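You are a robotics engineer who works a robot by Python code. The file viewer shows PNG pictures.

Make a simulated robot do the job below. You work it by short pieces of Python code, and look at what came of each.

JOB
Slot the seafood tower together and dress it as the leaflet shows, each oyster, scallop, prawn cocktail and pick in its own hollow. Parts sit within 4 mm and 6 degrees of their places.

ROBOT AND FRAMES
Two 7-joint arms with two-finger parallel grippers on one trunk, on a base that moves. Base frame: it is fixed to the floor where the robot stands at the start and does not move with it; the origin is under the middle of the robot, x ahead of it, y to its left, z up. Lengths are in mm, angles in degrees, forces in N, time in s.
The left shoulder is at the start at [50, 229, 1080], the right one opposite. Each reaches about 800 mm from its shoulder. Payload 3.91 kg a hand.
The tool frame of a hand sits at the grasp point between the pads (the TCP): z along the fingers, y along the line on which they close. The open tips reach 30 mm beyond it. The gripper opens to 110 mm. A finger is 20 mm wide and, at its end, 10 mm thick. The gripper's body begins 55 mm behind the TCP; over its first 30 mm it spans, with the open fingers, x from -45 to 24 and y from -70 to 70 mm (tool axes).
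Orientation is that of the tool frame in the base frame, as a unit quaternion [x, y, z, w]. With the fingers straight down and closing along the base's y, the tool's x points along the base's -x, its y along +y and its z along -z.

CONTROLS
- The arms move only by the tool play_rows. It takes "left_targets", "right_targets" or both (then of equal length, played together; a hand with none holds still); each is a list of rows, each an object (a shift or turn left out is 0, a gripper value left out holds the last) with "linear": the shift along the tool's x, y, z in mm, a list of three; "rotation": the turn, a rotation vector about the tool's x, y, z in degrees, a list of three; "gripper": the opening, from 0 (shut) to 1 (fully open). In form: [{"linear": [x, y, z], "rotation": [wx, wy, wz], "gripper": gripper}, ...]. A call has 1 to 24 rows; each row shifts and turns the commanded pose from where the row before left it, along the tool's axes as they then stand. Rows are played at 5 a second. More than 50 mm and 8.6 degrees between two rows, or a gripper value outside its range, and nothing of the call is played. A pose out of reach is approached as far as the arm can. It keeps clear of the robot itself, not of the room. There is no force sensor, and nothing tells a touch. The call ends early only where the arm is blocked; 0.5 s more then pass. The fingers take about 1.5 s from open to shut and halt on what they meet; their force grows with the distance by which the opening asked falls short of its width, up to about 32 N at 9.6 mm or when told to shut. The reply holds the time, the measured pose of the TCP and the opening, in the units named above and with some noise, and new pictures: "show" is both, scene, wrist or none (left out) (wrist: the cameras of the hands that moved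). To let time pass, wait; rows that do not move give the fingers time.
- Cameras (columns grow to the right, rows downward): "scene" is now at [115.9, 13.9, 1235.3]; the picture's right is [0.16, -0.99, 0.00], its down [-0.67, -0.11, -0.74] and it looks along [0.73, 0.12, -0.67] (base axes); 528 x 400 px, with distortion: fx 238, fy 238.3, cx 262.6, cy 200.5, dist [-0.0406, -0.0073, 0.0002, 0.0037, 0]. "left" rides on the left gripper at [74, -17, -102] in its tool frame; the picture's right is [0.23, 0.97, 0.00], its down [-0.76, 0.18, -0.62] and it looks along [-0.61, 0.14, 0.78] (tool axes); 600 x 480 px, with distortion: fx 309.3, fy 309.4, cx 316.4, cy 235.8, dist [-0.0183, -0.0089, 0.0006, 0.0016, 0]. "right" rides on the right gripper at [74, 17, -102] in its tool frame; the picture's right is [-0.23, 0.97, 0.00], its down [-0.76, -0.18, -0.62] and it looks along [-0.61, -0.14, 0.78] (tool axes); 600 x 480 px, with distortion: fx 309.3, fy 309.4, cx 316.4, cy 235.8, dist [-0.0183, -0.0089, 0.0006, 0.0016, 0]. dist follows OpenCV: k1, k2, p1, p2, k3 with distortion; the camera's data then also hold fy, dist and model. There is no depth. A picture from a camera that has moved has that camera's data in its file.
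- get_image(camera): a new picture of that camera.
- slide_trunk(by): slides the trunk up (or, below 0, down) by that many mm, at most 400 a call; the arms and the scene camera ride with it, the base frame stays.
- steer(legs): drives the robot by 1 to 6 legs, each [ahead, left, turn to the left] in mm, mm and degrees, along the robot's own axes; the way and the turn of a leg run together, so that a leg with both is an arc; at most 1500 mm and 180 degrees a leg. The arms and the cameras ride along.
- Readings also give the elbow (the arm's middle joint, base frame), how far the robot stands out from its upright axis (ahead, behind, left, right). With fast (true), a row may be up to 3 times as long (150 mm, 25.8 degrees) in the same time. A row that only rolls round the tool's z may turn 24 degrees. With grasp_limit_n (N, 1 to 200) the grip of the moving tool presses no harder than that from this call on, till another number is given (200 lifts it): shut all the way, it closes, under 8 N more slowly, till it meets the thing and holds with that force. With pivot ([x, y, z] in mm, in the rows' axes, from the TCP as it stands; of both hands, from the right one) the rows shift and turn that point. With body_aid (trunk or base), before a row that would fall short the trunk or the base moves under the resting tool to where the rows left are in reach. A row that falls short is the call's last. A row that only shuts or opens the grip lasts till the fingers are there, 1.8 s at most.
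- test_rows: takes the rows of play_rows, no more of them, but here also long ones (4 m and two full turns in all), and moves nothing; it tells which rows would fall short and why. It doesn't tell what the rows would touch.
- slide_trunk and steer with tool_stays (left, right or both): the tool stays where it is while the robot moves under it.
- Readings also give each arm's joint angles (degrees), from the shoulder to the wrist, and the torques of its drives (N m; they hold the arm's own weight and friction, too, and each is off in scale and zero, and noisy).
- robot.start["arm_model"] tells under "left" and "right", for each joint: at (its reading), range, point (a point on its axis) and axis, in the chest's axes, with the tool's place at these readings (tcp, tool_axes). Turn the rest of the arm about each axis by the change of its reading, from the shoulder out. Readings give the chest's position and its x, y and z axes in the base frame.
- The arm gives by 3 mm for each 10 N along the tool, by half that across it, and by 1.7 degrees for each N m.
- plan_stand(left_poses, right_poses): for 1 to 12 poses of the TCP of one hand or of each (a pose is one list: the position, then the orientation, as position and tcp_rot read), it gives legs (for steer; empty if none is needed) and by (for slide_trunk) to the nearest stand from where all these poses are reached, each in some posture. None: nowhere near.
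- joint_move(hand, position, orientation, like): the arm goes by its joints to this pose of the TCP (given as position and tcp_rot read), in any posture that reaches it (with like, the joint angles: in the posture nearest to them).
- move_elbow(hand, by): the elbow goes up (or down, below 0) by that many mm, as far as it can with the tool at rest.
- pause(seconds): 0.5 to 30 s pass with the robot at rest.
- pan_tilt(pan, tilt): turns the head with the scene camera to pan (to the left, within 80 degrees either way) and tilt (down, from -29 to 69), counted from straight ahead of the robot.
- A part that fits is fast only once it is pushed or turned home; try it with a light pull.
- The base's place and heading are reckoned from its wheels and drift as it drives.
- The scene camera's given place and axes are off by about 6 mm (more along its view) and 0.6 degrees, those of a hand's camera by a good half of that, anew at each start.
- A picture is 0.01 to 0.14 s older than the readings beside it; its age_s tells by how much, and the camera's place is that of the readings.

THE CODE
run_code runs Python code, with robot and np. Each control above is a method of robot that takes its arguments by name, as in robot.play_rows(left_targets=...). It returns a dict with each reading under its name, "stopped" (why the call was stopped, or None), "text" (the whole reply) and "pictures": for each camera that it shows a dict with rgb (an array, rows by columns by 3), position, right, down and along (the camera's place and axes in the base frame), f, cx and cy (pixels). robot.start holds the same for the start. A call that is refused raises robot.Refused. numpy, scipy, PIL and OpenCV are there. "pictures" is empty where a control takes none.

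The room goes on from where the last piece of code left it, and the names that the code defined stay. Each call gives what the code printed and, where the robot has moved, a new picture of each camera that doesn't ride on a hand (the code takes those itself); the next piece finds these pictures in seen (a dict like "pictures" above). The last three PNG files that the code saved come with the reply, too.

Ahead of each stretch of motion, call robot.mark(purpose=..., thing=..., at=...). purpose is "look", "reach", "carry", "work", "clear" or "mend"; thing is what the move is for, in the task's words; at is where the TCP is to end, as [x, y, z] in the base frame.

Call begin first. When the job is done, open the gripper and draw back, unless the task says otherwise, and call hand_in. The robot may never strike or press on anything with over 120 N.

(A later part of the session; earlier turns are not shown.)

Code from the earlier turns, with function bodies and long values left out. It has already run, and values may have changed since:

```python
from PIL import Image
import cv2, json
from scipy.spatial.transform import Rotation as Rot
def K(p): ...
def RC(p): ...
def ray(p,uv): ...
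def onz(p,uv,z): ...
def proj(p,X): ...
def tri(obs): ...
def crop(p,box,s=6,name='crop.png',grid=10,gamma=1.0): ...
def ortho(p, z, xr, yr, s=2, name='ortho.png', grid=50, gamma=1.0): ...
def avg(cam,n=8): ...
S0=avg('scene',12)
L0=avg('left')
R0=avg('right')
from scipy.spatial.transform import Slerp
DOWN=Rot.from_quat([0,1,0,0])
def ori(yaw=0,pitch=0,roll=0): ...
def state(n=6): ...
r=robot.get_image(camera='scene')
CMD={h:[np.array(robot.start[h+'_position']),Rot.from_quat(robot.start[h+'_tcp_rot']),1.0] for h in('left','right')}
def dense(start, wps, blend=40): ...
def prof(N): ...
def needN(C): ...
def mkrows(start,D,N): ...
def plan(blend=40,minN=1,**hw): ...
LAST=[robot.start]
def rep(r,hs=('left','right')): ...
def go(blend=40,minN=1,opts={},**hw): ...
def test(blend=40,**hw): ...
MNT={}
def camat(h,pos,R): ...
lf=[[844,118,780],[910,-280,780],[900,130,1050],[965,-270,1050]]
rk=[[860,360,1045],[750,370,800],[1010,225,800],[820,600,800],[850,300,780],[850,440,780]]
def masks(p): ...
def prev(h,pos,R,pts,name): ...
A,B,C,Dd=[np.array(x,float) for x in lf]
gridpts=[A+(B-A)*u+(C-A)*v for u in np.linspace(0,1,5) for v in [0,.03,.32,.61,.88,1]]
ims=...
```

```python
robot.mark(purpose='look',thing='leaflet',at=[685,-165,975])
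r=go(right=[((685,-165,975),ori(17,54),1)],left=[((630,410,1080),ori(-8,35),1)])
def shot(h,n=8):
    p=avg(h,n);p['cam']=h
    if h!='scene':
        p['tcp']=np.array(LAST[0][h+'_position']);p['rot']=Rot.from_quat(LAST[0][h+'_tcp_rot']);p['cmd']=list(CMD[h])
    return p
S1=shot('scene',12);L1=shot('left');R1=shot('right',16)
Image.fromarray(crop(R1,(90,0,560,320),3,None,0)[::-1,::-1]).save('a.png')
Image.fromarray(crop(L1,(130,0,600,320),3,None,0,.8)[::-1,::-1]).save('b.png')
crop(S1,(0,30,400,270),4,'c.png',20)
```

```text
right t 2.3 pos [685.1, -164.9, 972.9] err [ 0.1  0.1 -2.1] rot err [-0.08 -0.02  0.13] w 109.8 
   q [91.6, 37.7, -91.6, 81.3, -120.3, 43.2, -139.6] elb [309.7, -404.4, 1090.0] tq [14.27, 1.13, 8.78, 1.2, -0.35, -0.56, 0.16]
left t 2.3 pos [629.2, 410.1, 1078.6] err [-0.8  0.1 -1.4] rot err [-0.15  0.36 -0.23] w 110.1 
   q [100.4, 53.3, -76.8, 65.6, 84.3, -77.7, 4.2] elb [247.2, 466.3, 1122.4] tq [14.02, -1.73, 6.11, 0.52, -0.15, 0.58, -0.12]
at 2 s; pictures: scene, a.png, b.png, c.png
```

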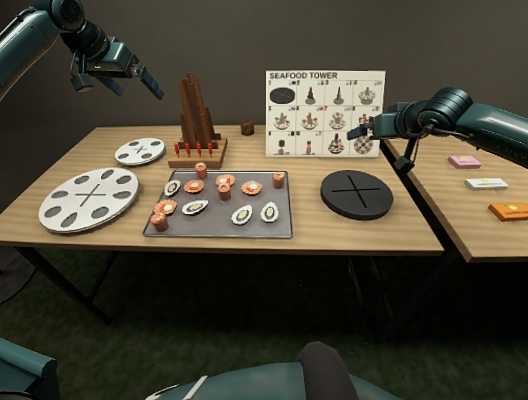

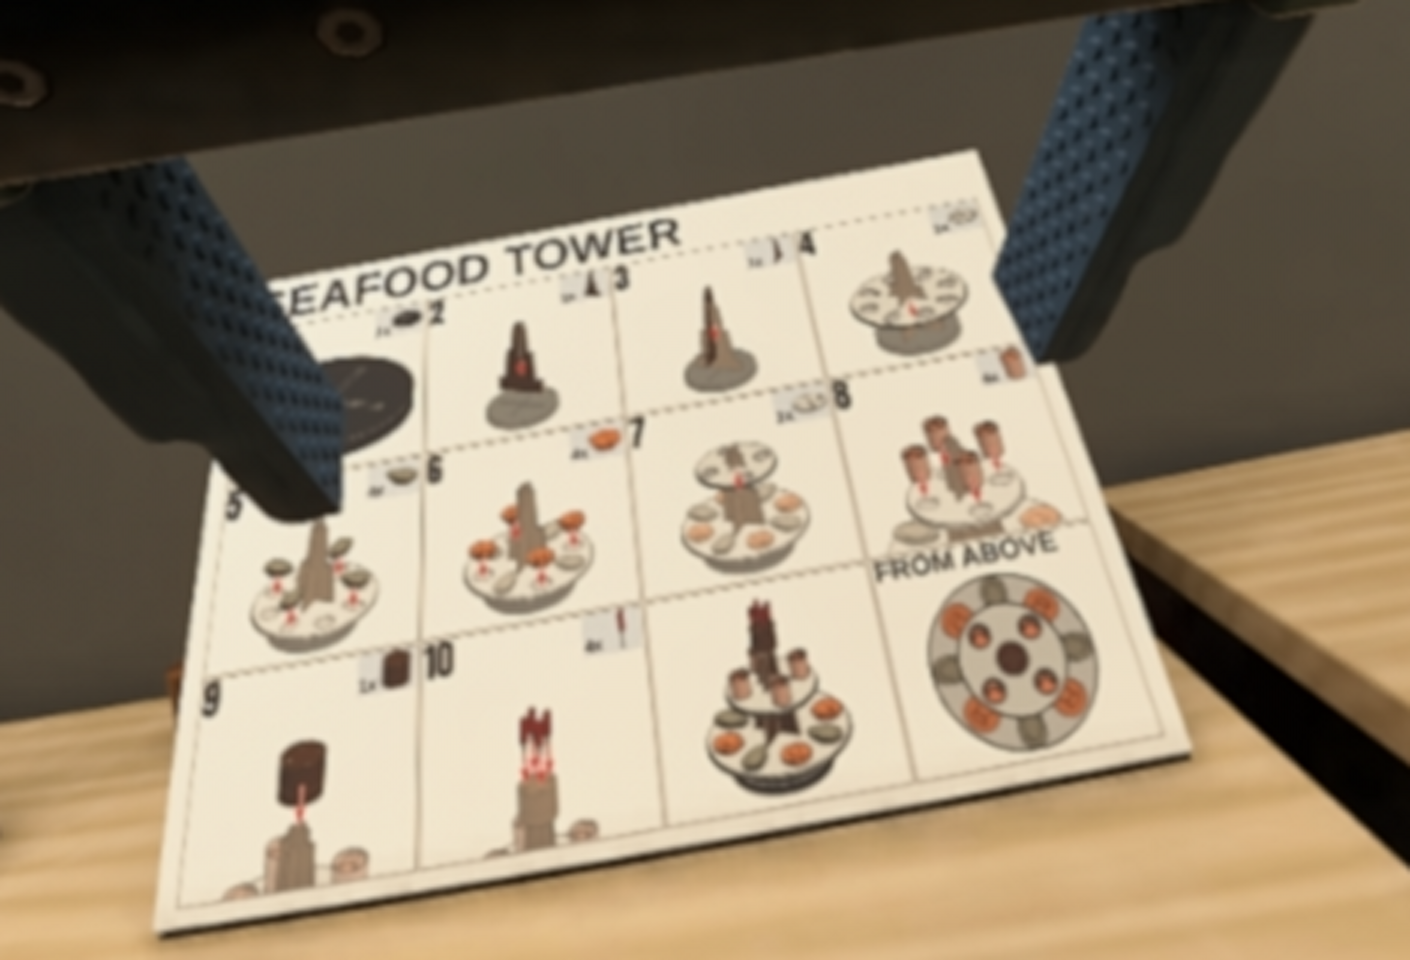

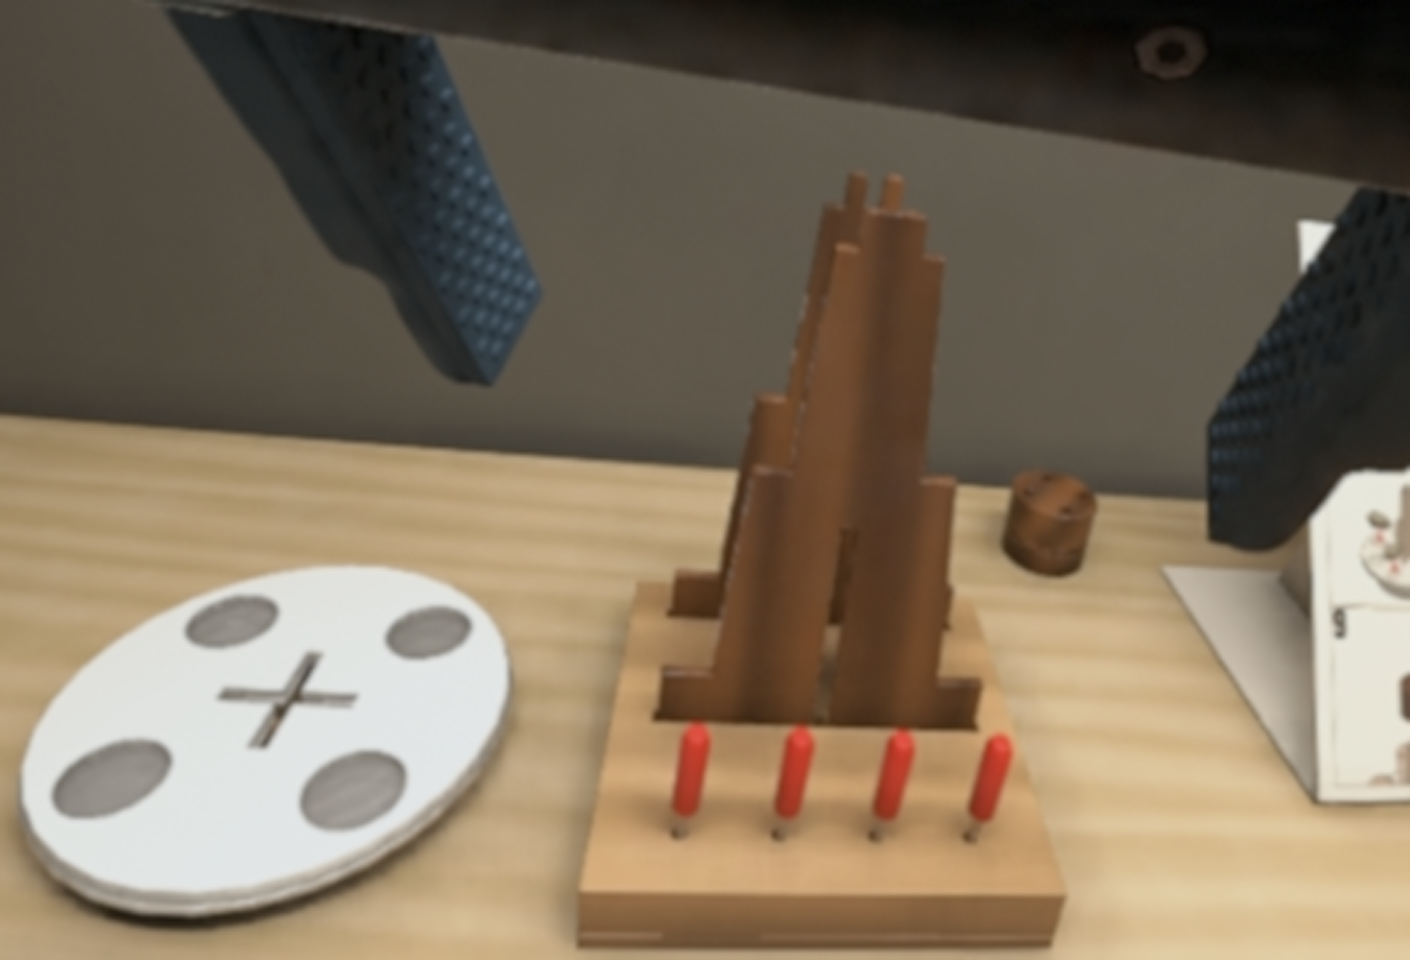

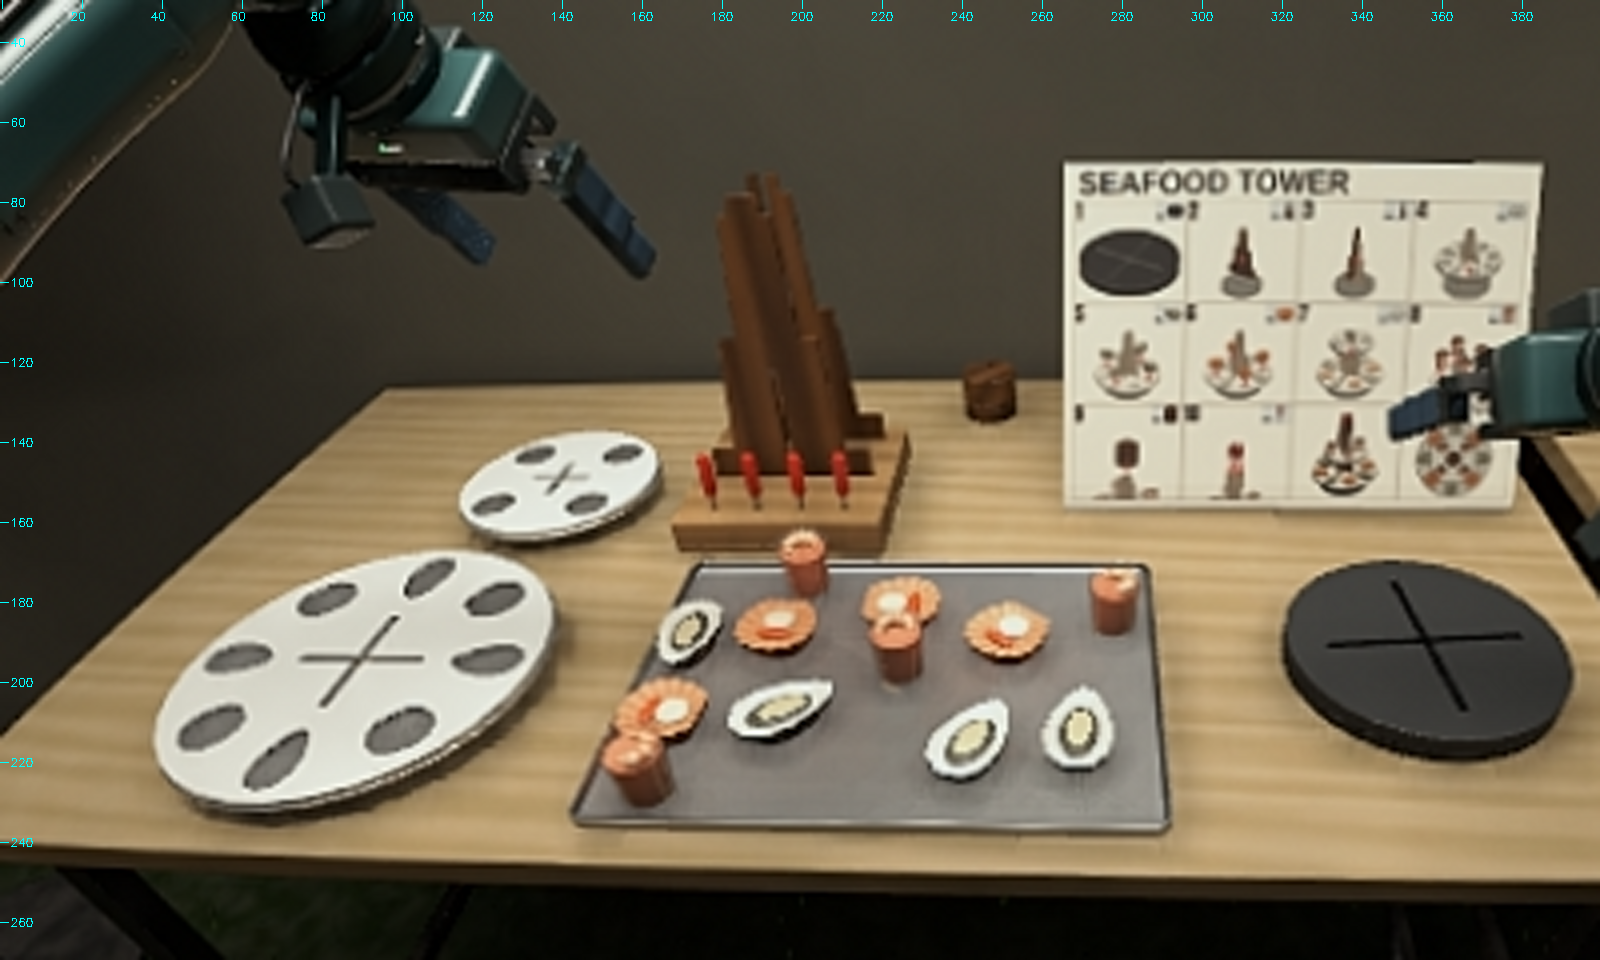

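```python
def f2(x,y): return (560-x/3-.5,320-y/3-.5)
src=np.float32([f2(157,933),f2(1192,752),f2(975,148),f2(240,283)])
W,H=1600,1200
M=cv2.getPerspectiveTransform(np.float32([[0,H],[W,H],[W,0],[0,0]]),src)
im=R1['rgb'].astype(np.float32); im=im+1.2*(im-cv2.GaussianBlur(im,(0,0),1.0))
im=cv2.warpPerspective(im,M,(W,H),flags=cv2.INTER_CUBIC|cv2.WARP_INVERSE_MAP)
Image.fromarray(np.clip(im,0,255).astype(np.uint8)).save('a.png')
crop(L1,(220,0,410,280),5,'b.png',10,.7)
crop(L1,(410,0,600,150),7,'c.png',10,1.2)
```

```text
at 2 s; pictures: a.png, b.png, c.png
```

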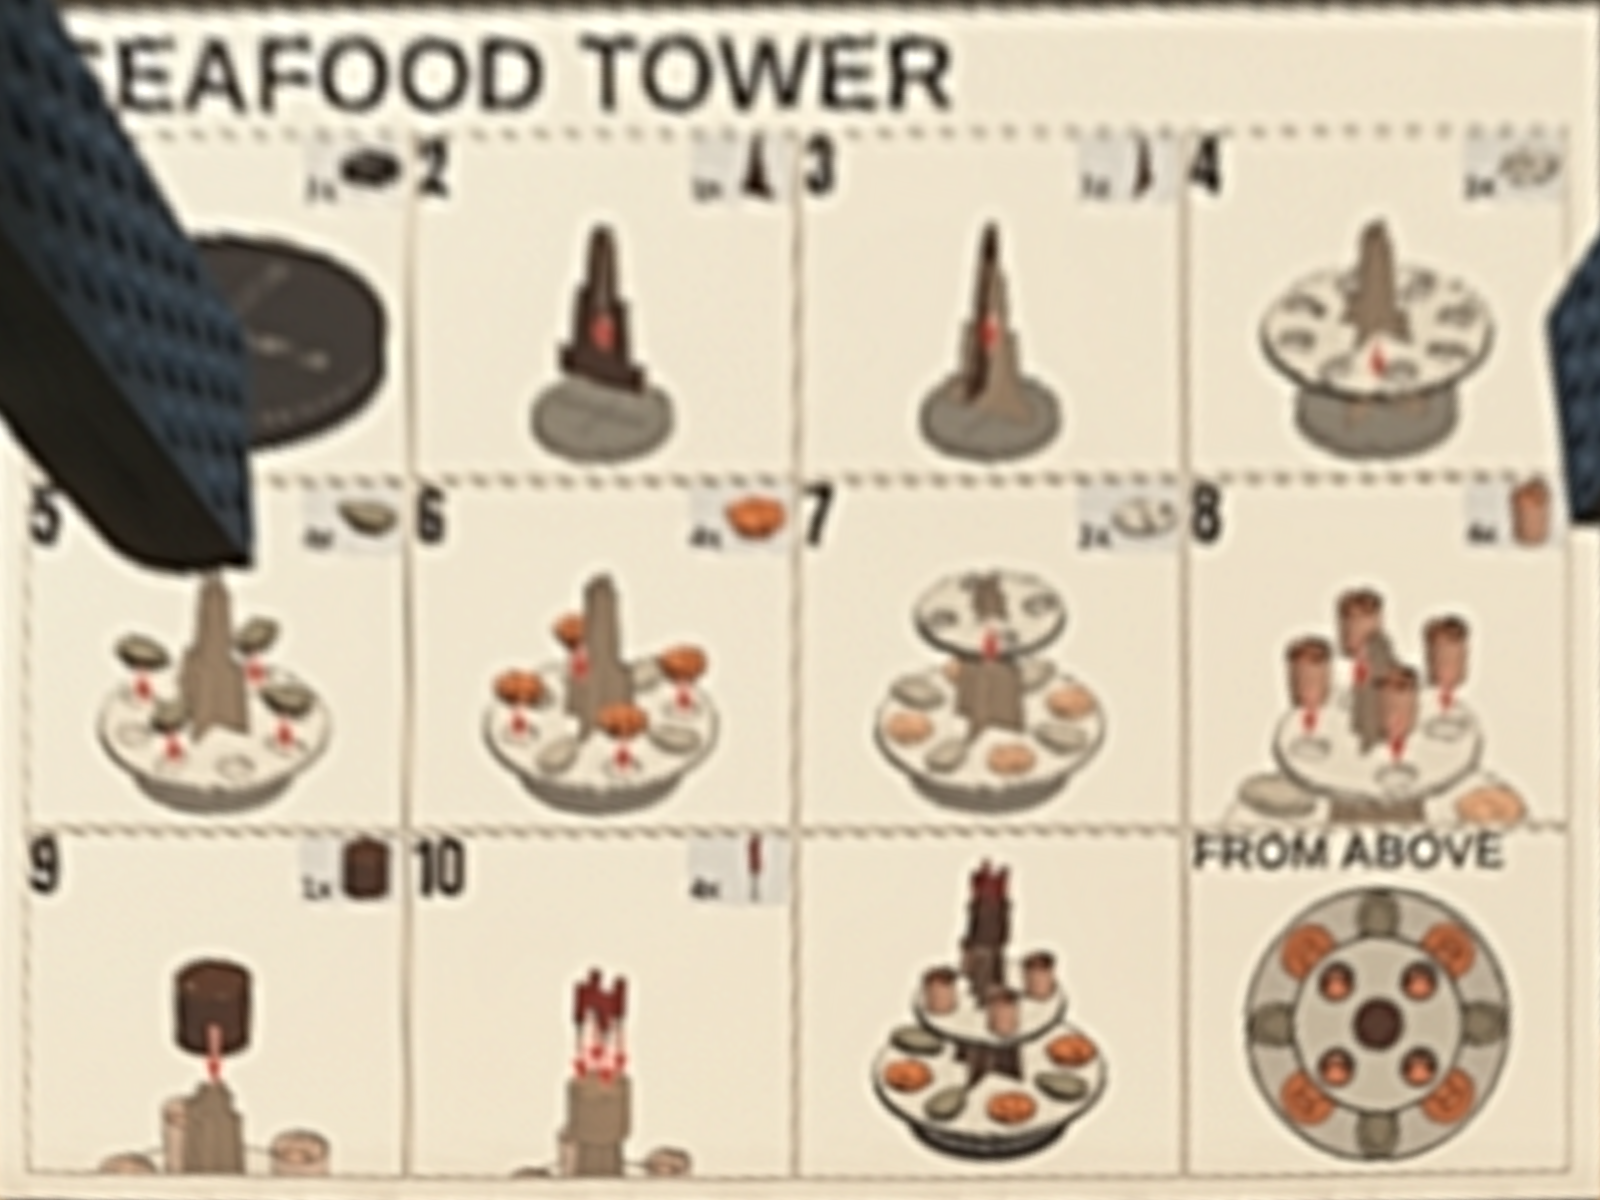

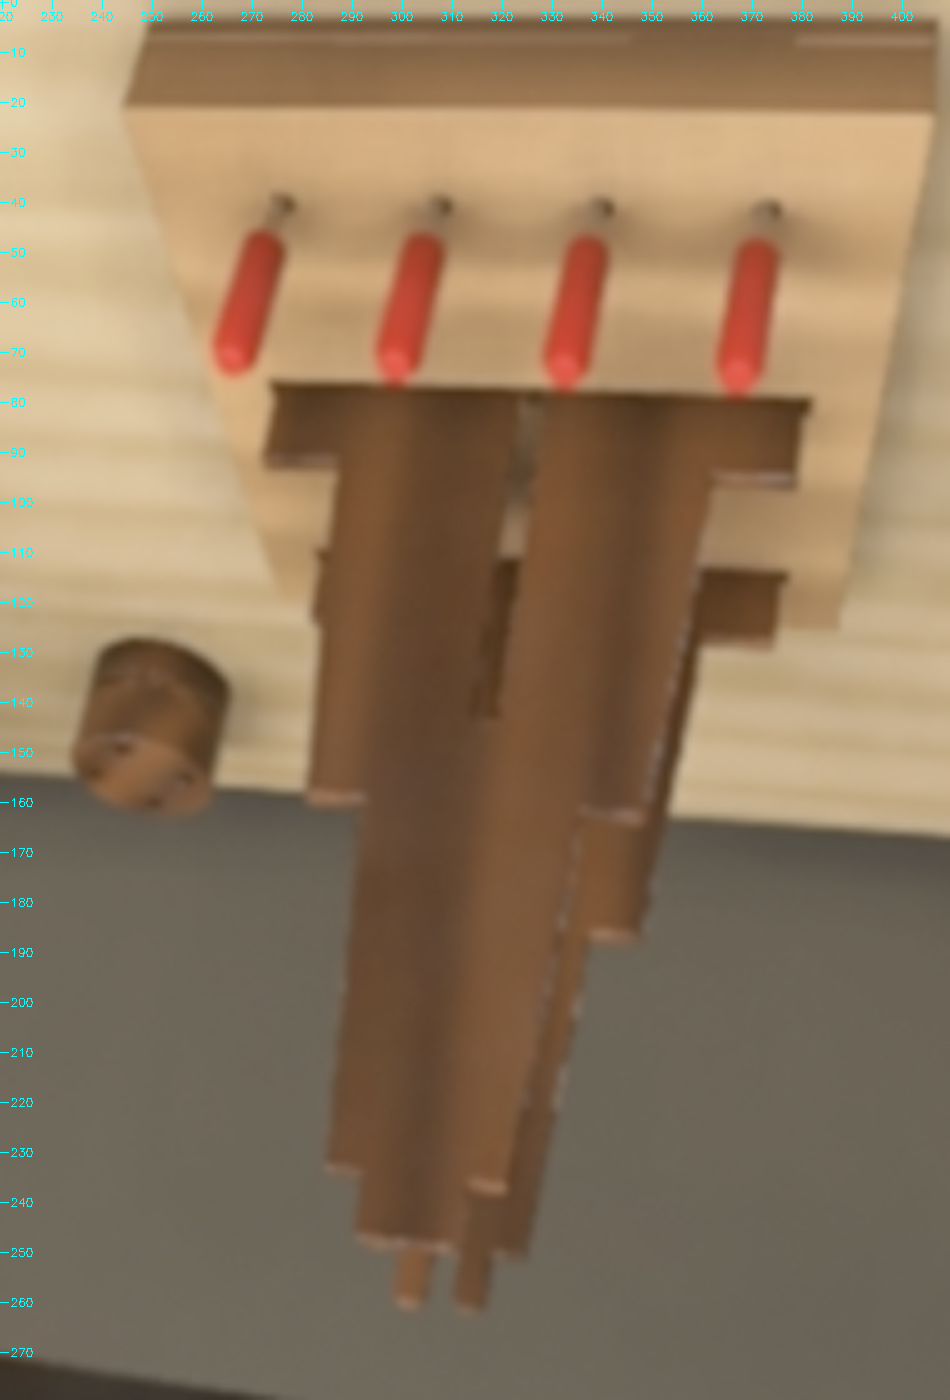

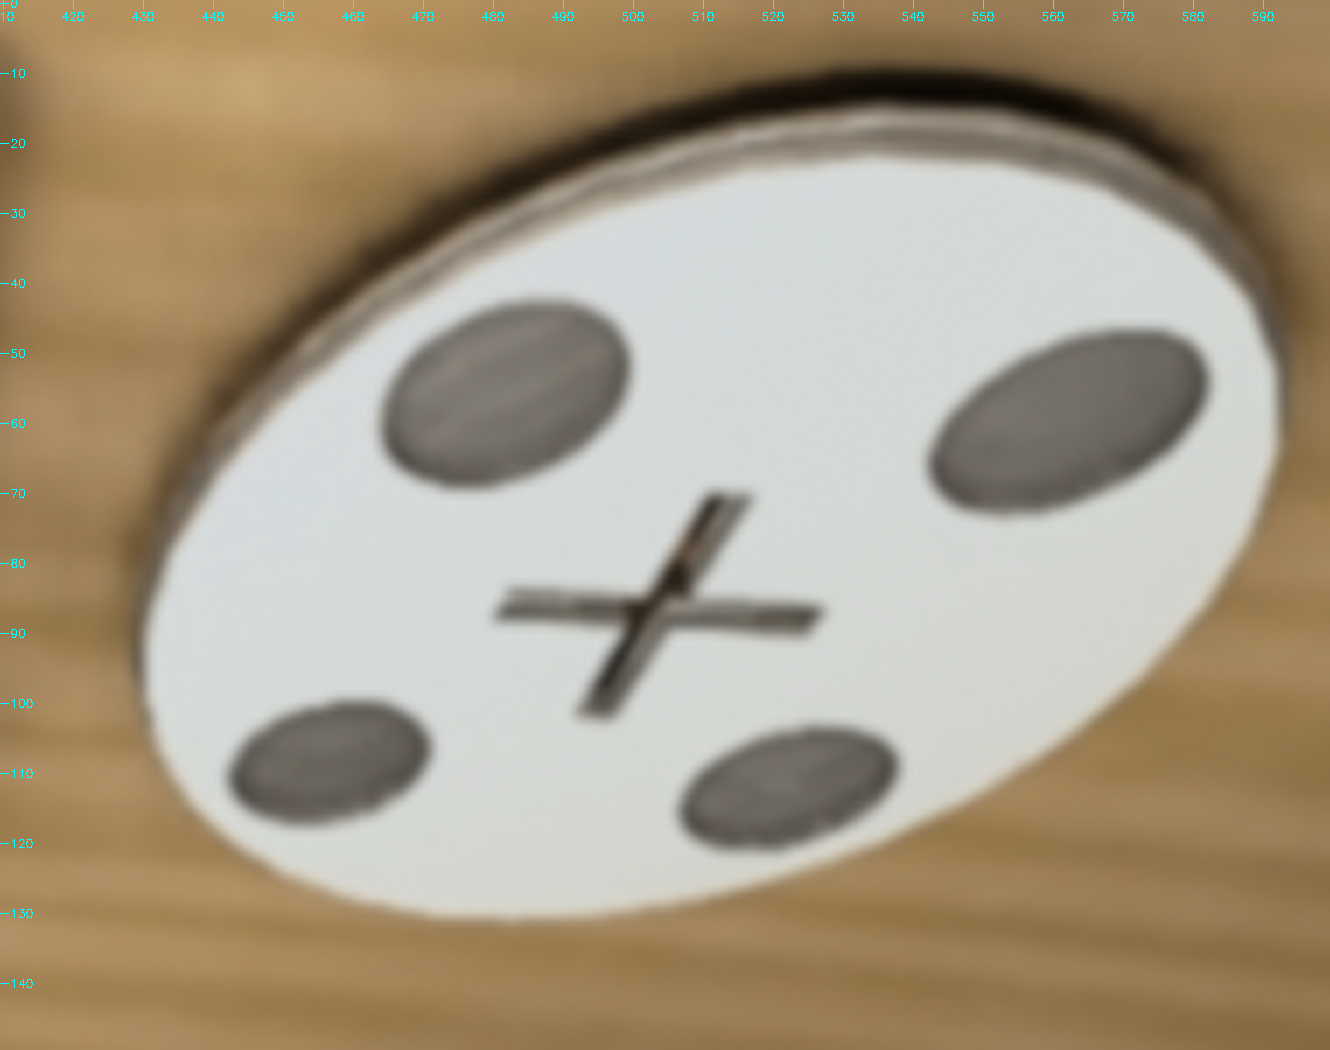

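```python
for i in range(3):
    p=robot.get_image(camera='left')['pictures']['left'];print(p['position'],p['right']*100,p['along']*100)
for h,p in(('left',L1),('right',R1)):
    t=p['rot'].inv().apply(p['position']-p['tcp']);M=p['rot'].inv().as_matrix()@RC(p);print(h,t,np.round(M.T,4).tolist(), np.round(MNT[h][1].T,4).tolist())
print(S1['position'],S0['position'],S1['along']*100,S0['along']*100)
def marks(p,box,pts,s=8,name=None,gamma=.6,col=(255,0,0),grid=10,uvs=None):
    im=crop(p,box,s,None,grid,gamma)
    for q in (proj(p,pts).reshape(-1,2) if uvs is None else uvs):
        cv2.drawMarker(im,(int((q[0]-box[0]+.5)*s),int((q[1]-box[1]+.5)*s)),col,0,9,1)
    if name: Image.fromarray(im).save(name)
    return im
tips=np.array([[x,y,z] for x in(-10,10) for y in(-65,-55,55,65) for z in(30,)]+[[x,y,0] for x in(-10,10) for y in(-55,55)],float)
W=lambda p,X:p['tcp']+p['rot'].apply(X)
a=np.hstack([marks(L1,(140,120,230,240),W(L1,tips)),marks(L1,(400,170,490,290),W(L1,tips))]);Image.fromarray(a).save('a.png')
a=np.hstack([marks(R1,(160,180,250,300),W(R1,tips)),marks(R1,(420,120,510,240),W(R1,tips))]);Image.fromarray(a).save('b.png')
a=np.hstack([marks(S1,(90,55,180,115),W(L1,tips)),marks(S1,(335,105,425,165),W(R1,tips))]);Image.fromarray(a).save('c.png')
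```

```text
[ 510.4  411.2 1120.5] [ -5.    99.02 -13.06] [ 95.44   0.89 -29.83]
[ 510.4  411.2 1120.5] [ -5.    99.02 -13.06] [ 95.44   0.89 -29.83]
[ 510.4  411.2 1120.5] [ -5.    99.02 -13.06] [ 95.44   0.89 -29.83]
left [  73.03  -16.06 -101.38] [[0.2297, 0.9733, -0.0041], [-0.7612, 0.177, -0.6239], [-0.6064, 0.1465, 0.7815]] [[0.23, 0.9731, -0.0006], [-0.762, 0.1797, -0.6222], [-0.6053, 0.1436, 0.7829]]
right [  74.34   15.4  -102.19] [[-0.2281, 0.9736, 0.0001], [-0.7632, -0.1787, -0.621], [-0.6046, -0.1419, 0.7838]] [[-0.2274, 0.9739, 0.0003], [-0.7635, -0.1781, -0.6208], [-0.6044, -0.1414, 0.784]]
[ 115.8   13.9 1236.3] [ 115.9   13.9 1235.3] [ 72.99  11.69 -67.35] [ 72.98  11.69 -67.35]
at 2 s; pictures: a.png, b.png, c.png
```

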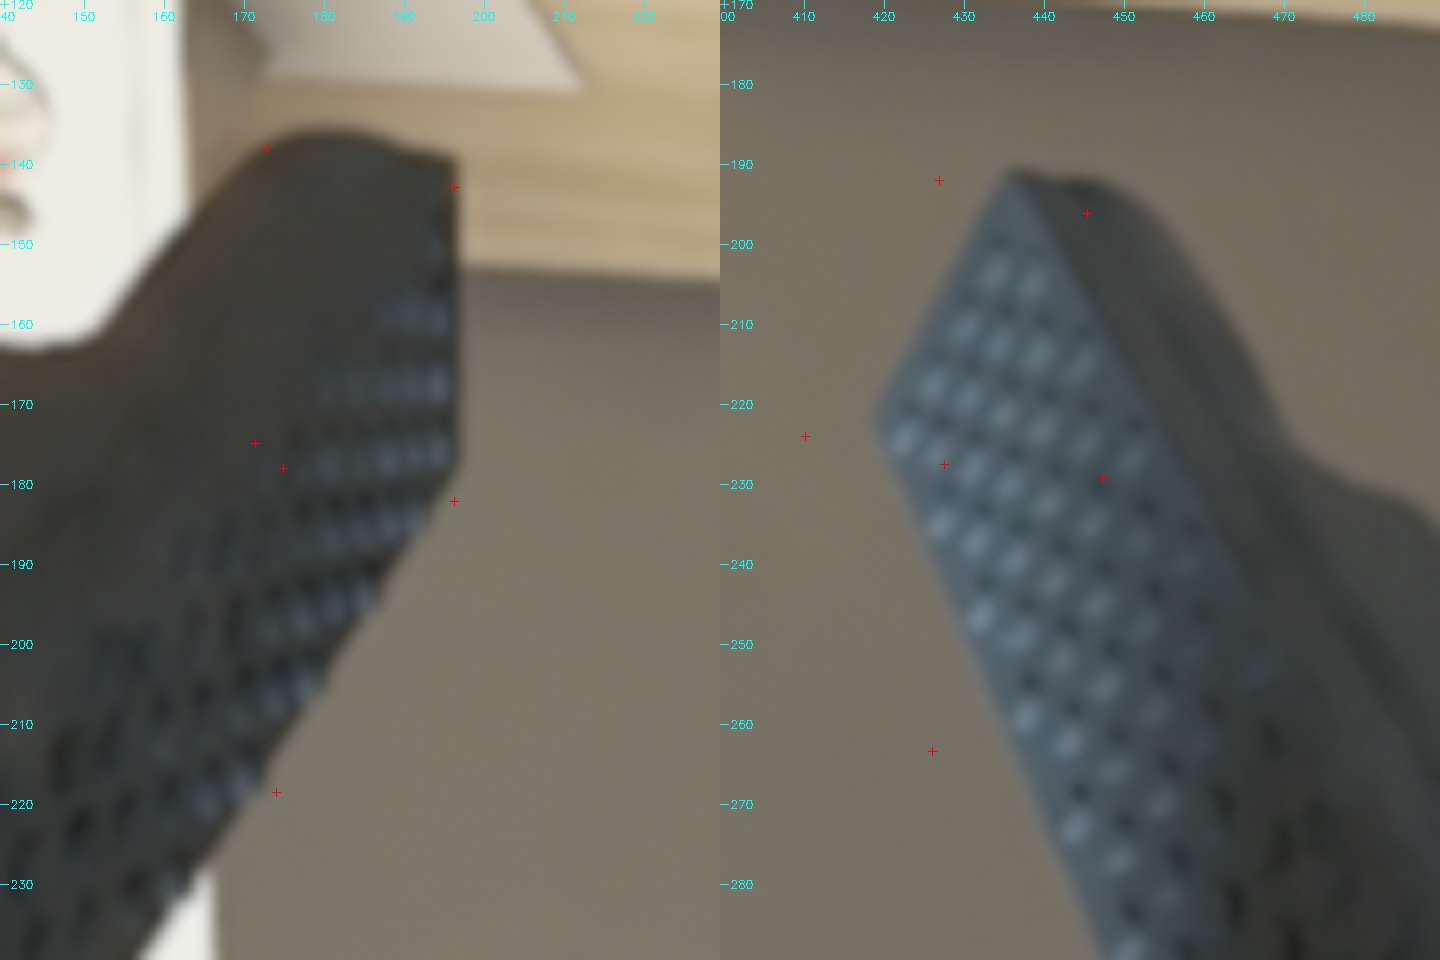

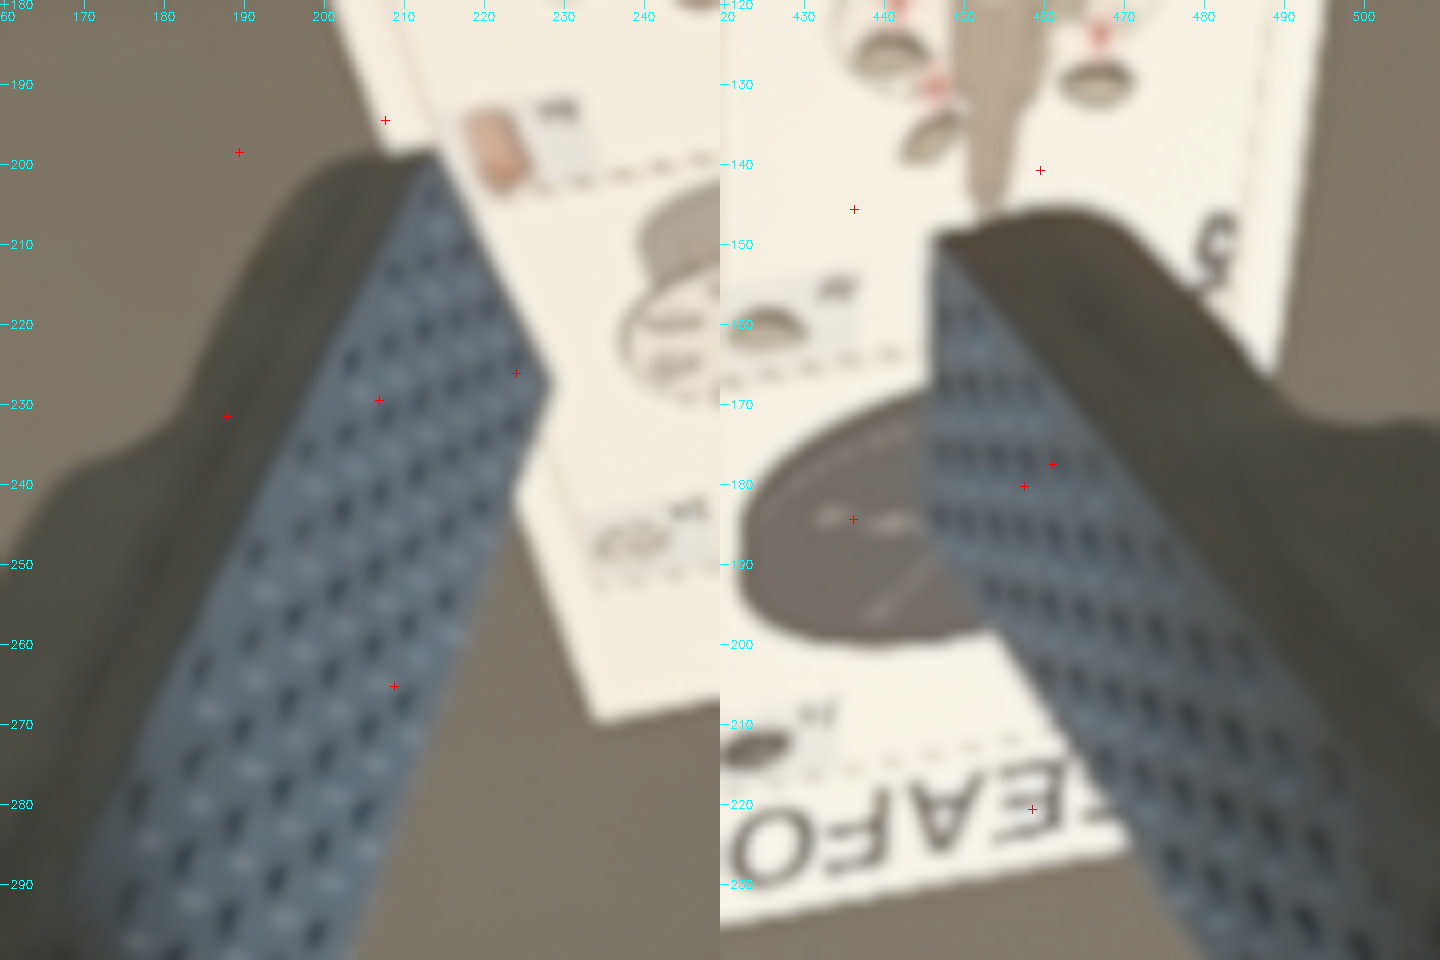

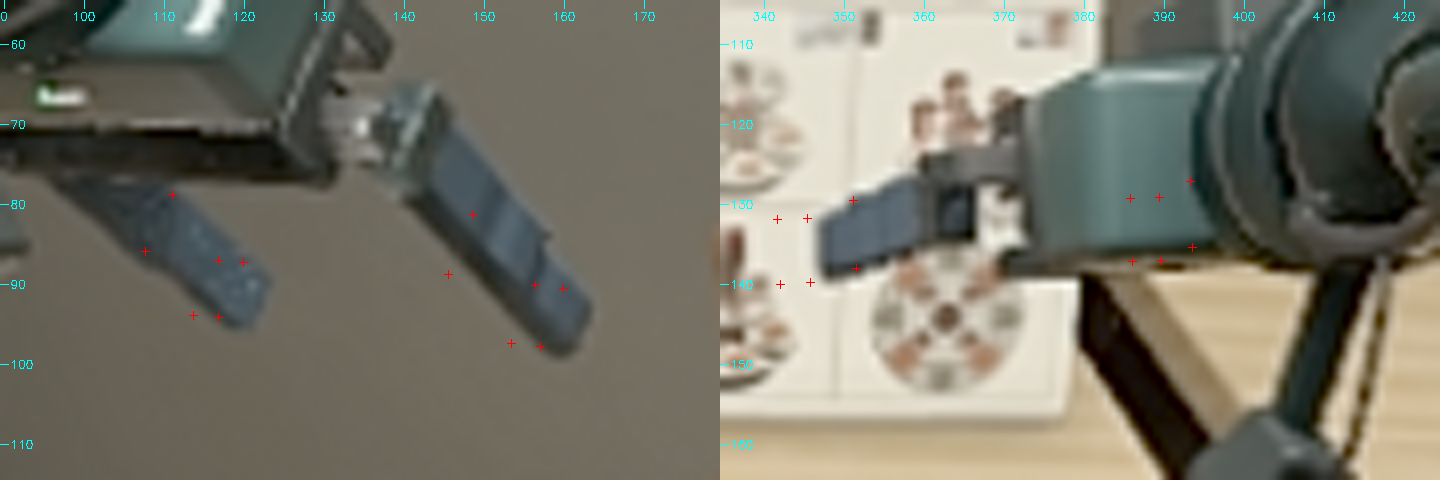

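```python
S1=shot('scene',24)
crop(S1,(110,65,260,175),10,'a.png',10,.7)
crop(S1,(255,62,400,225),8,'b.png',10,.8)
crop(S1,(30,160,300,245),6,'c.png',10,1)
```

```text
at 2 s; pictures: a.png, b.png, c.png
```

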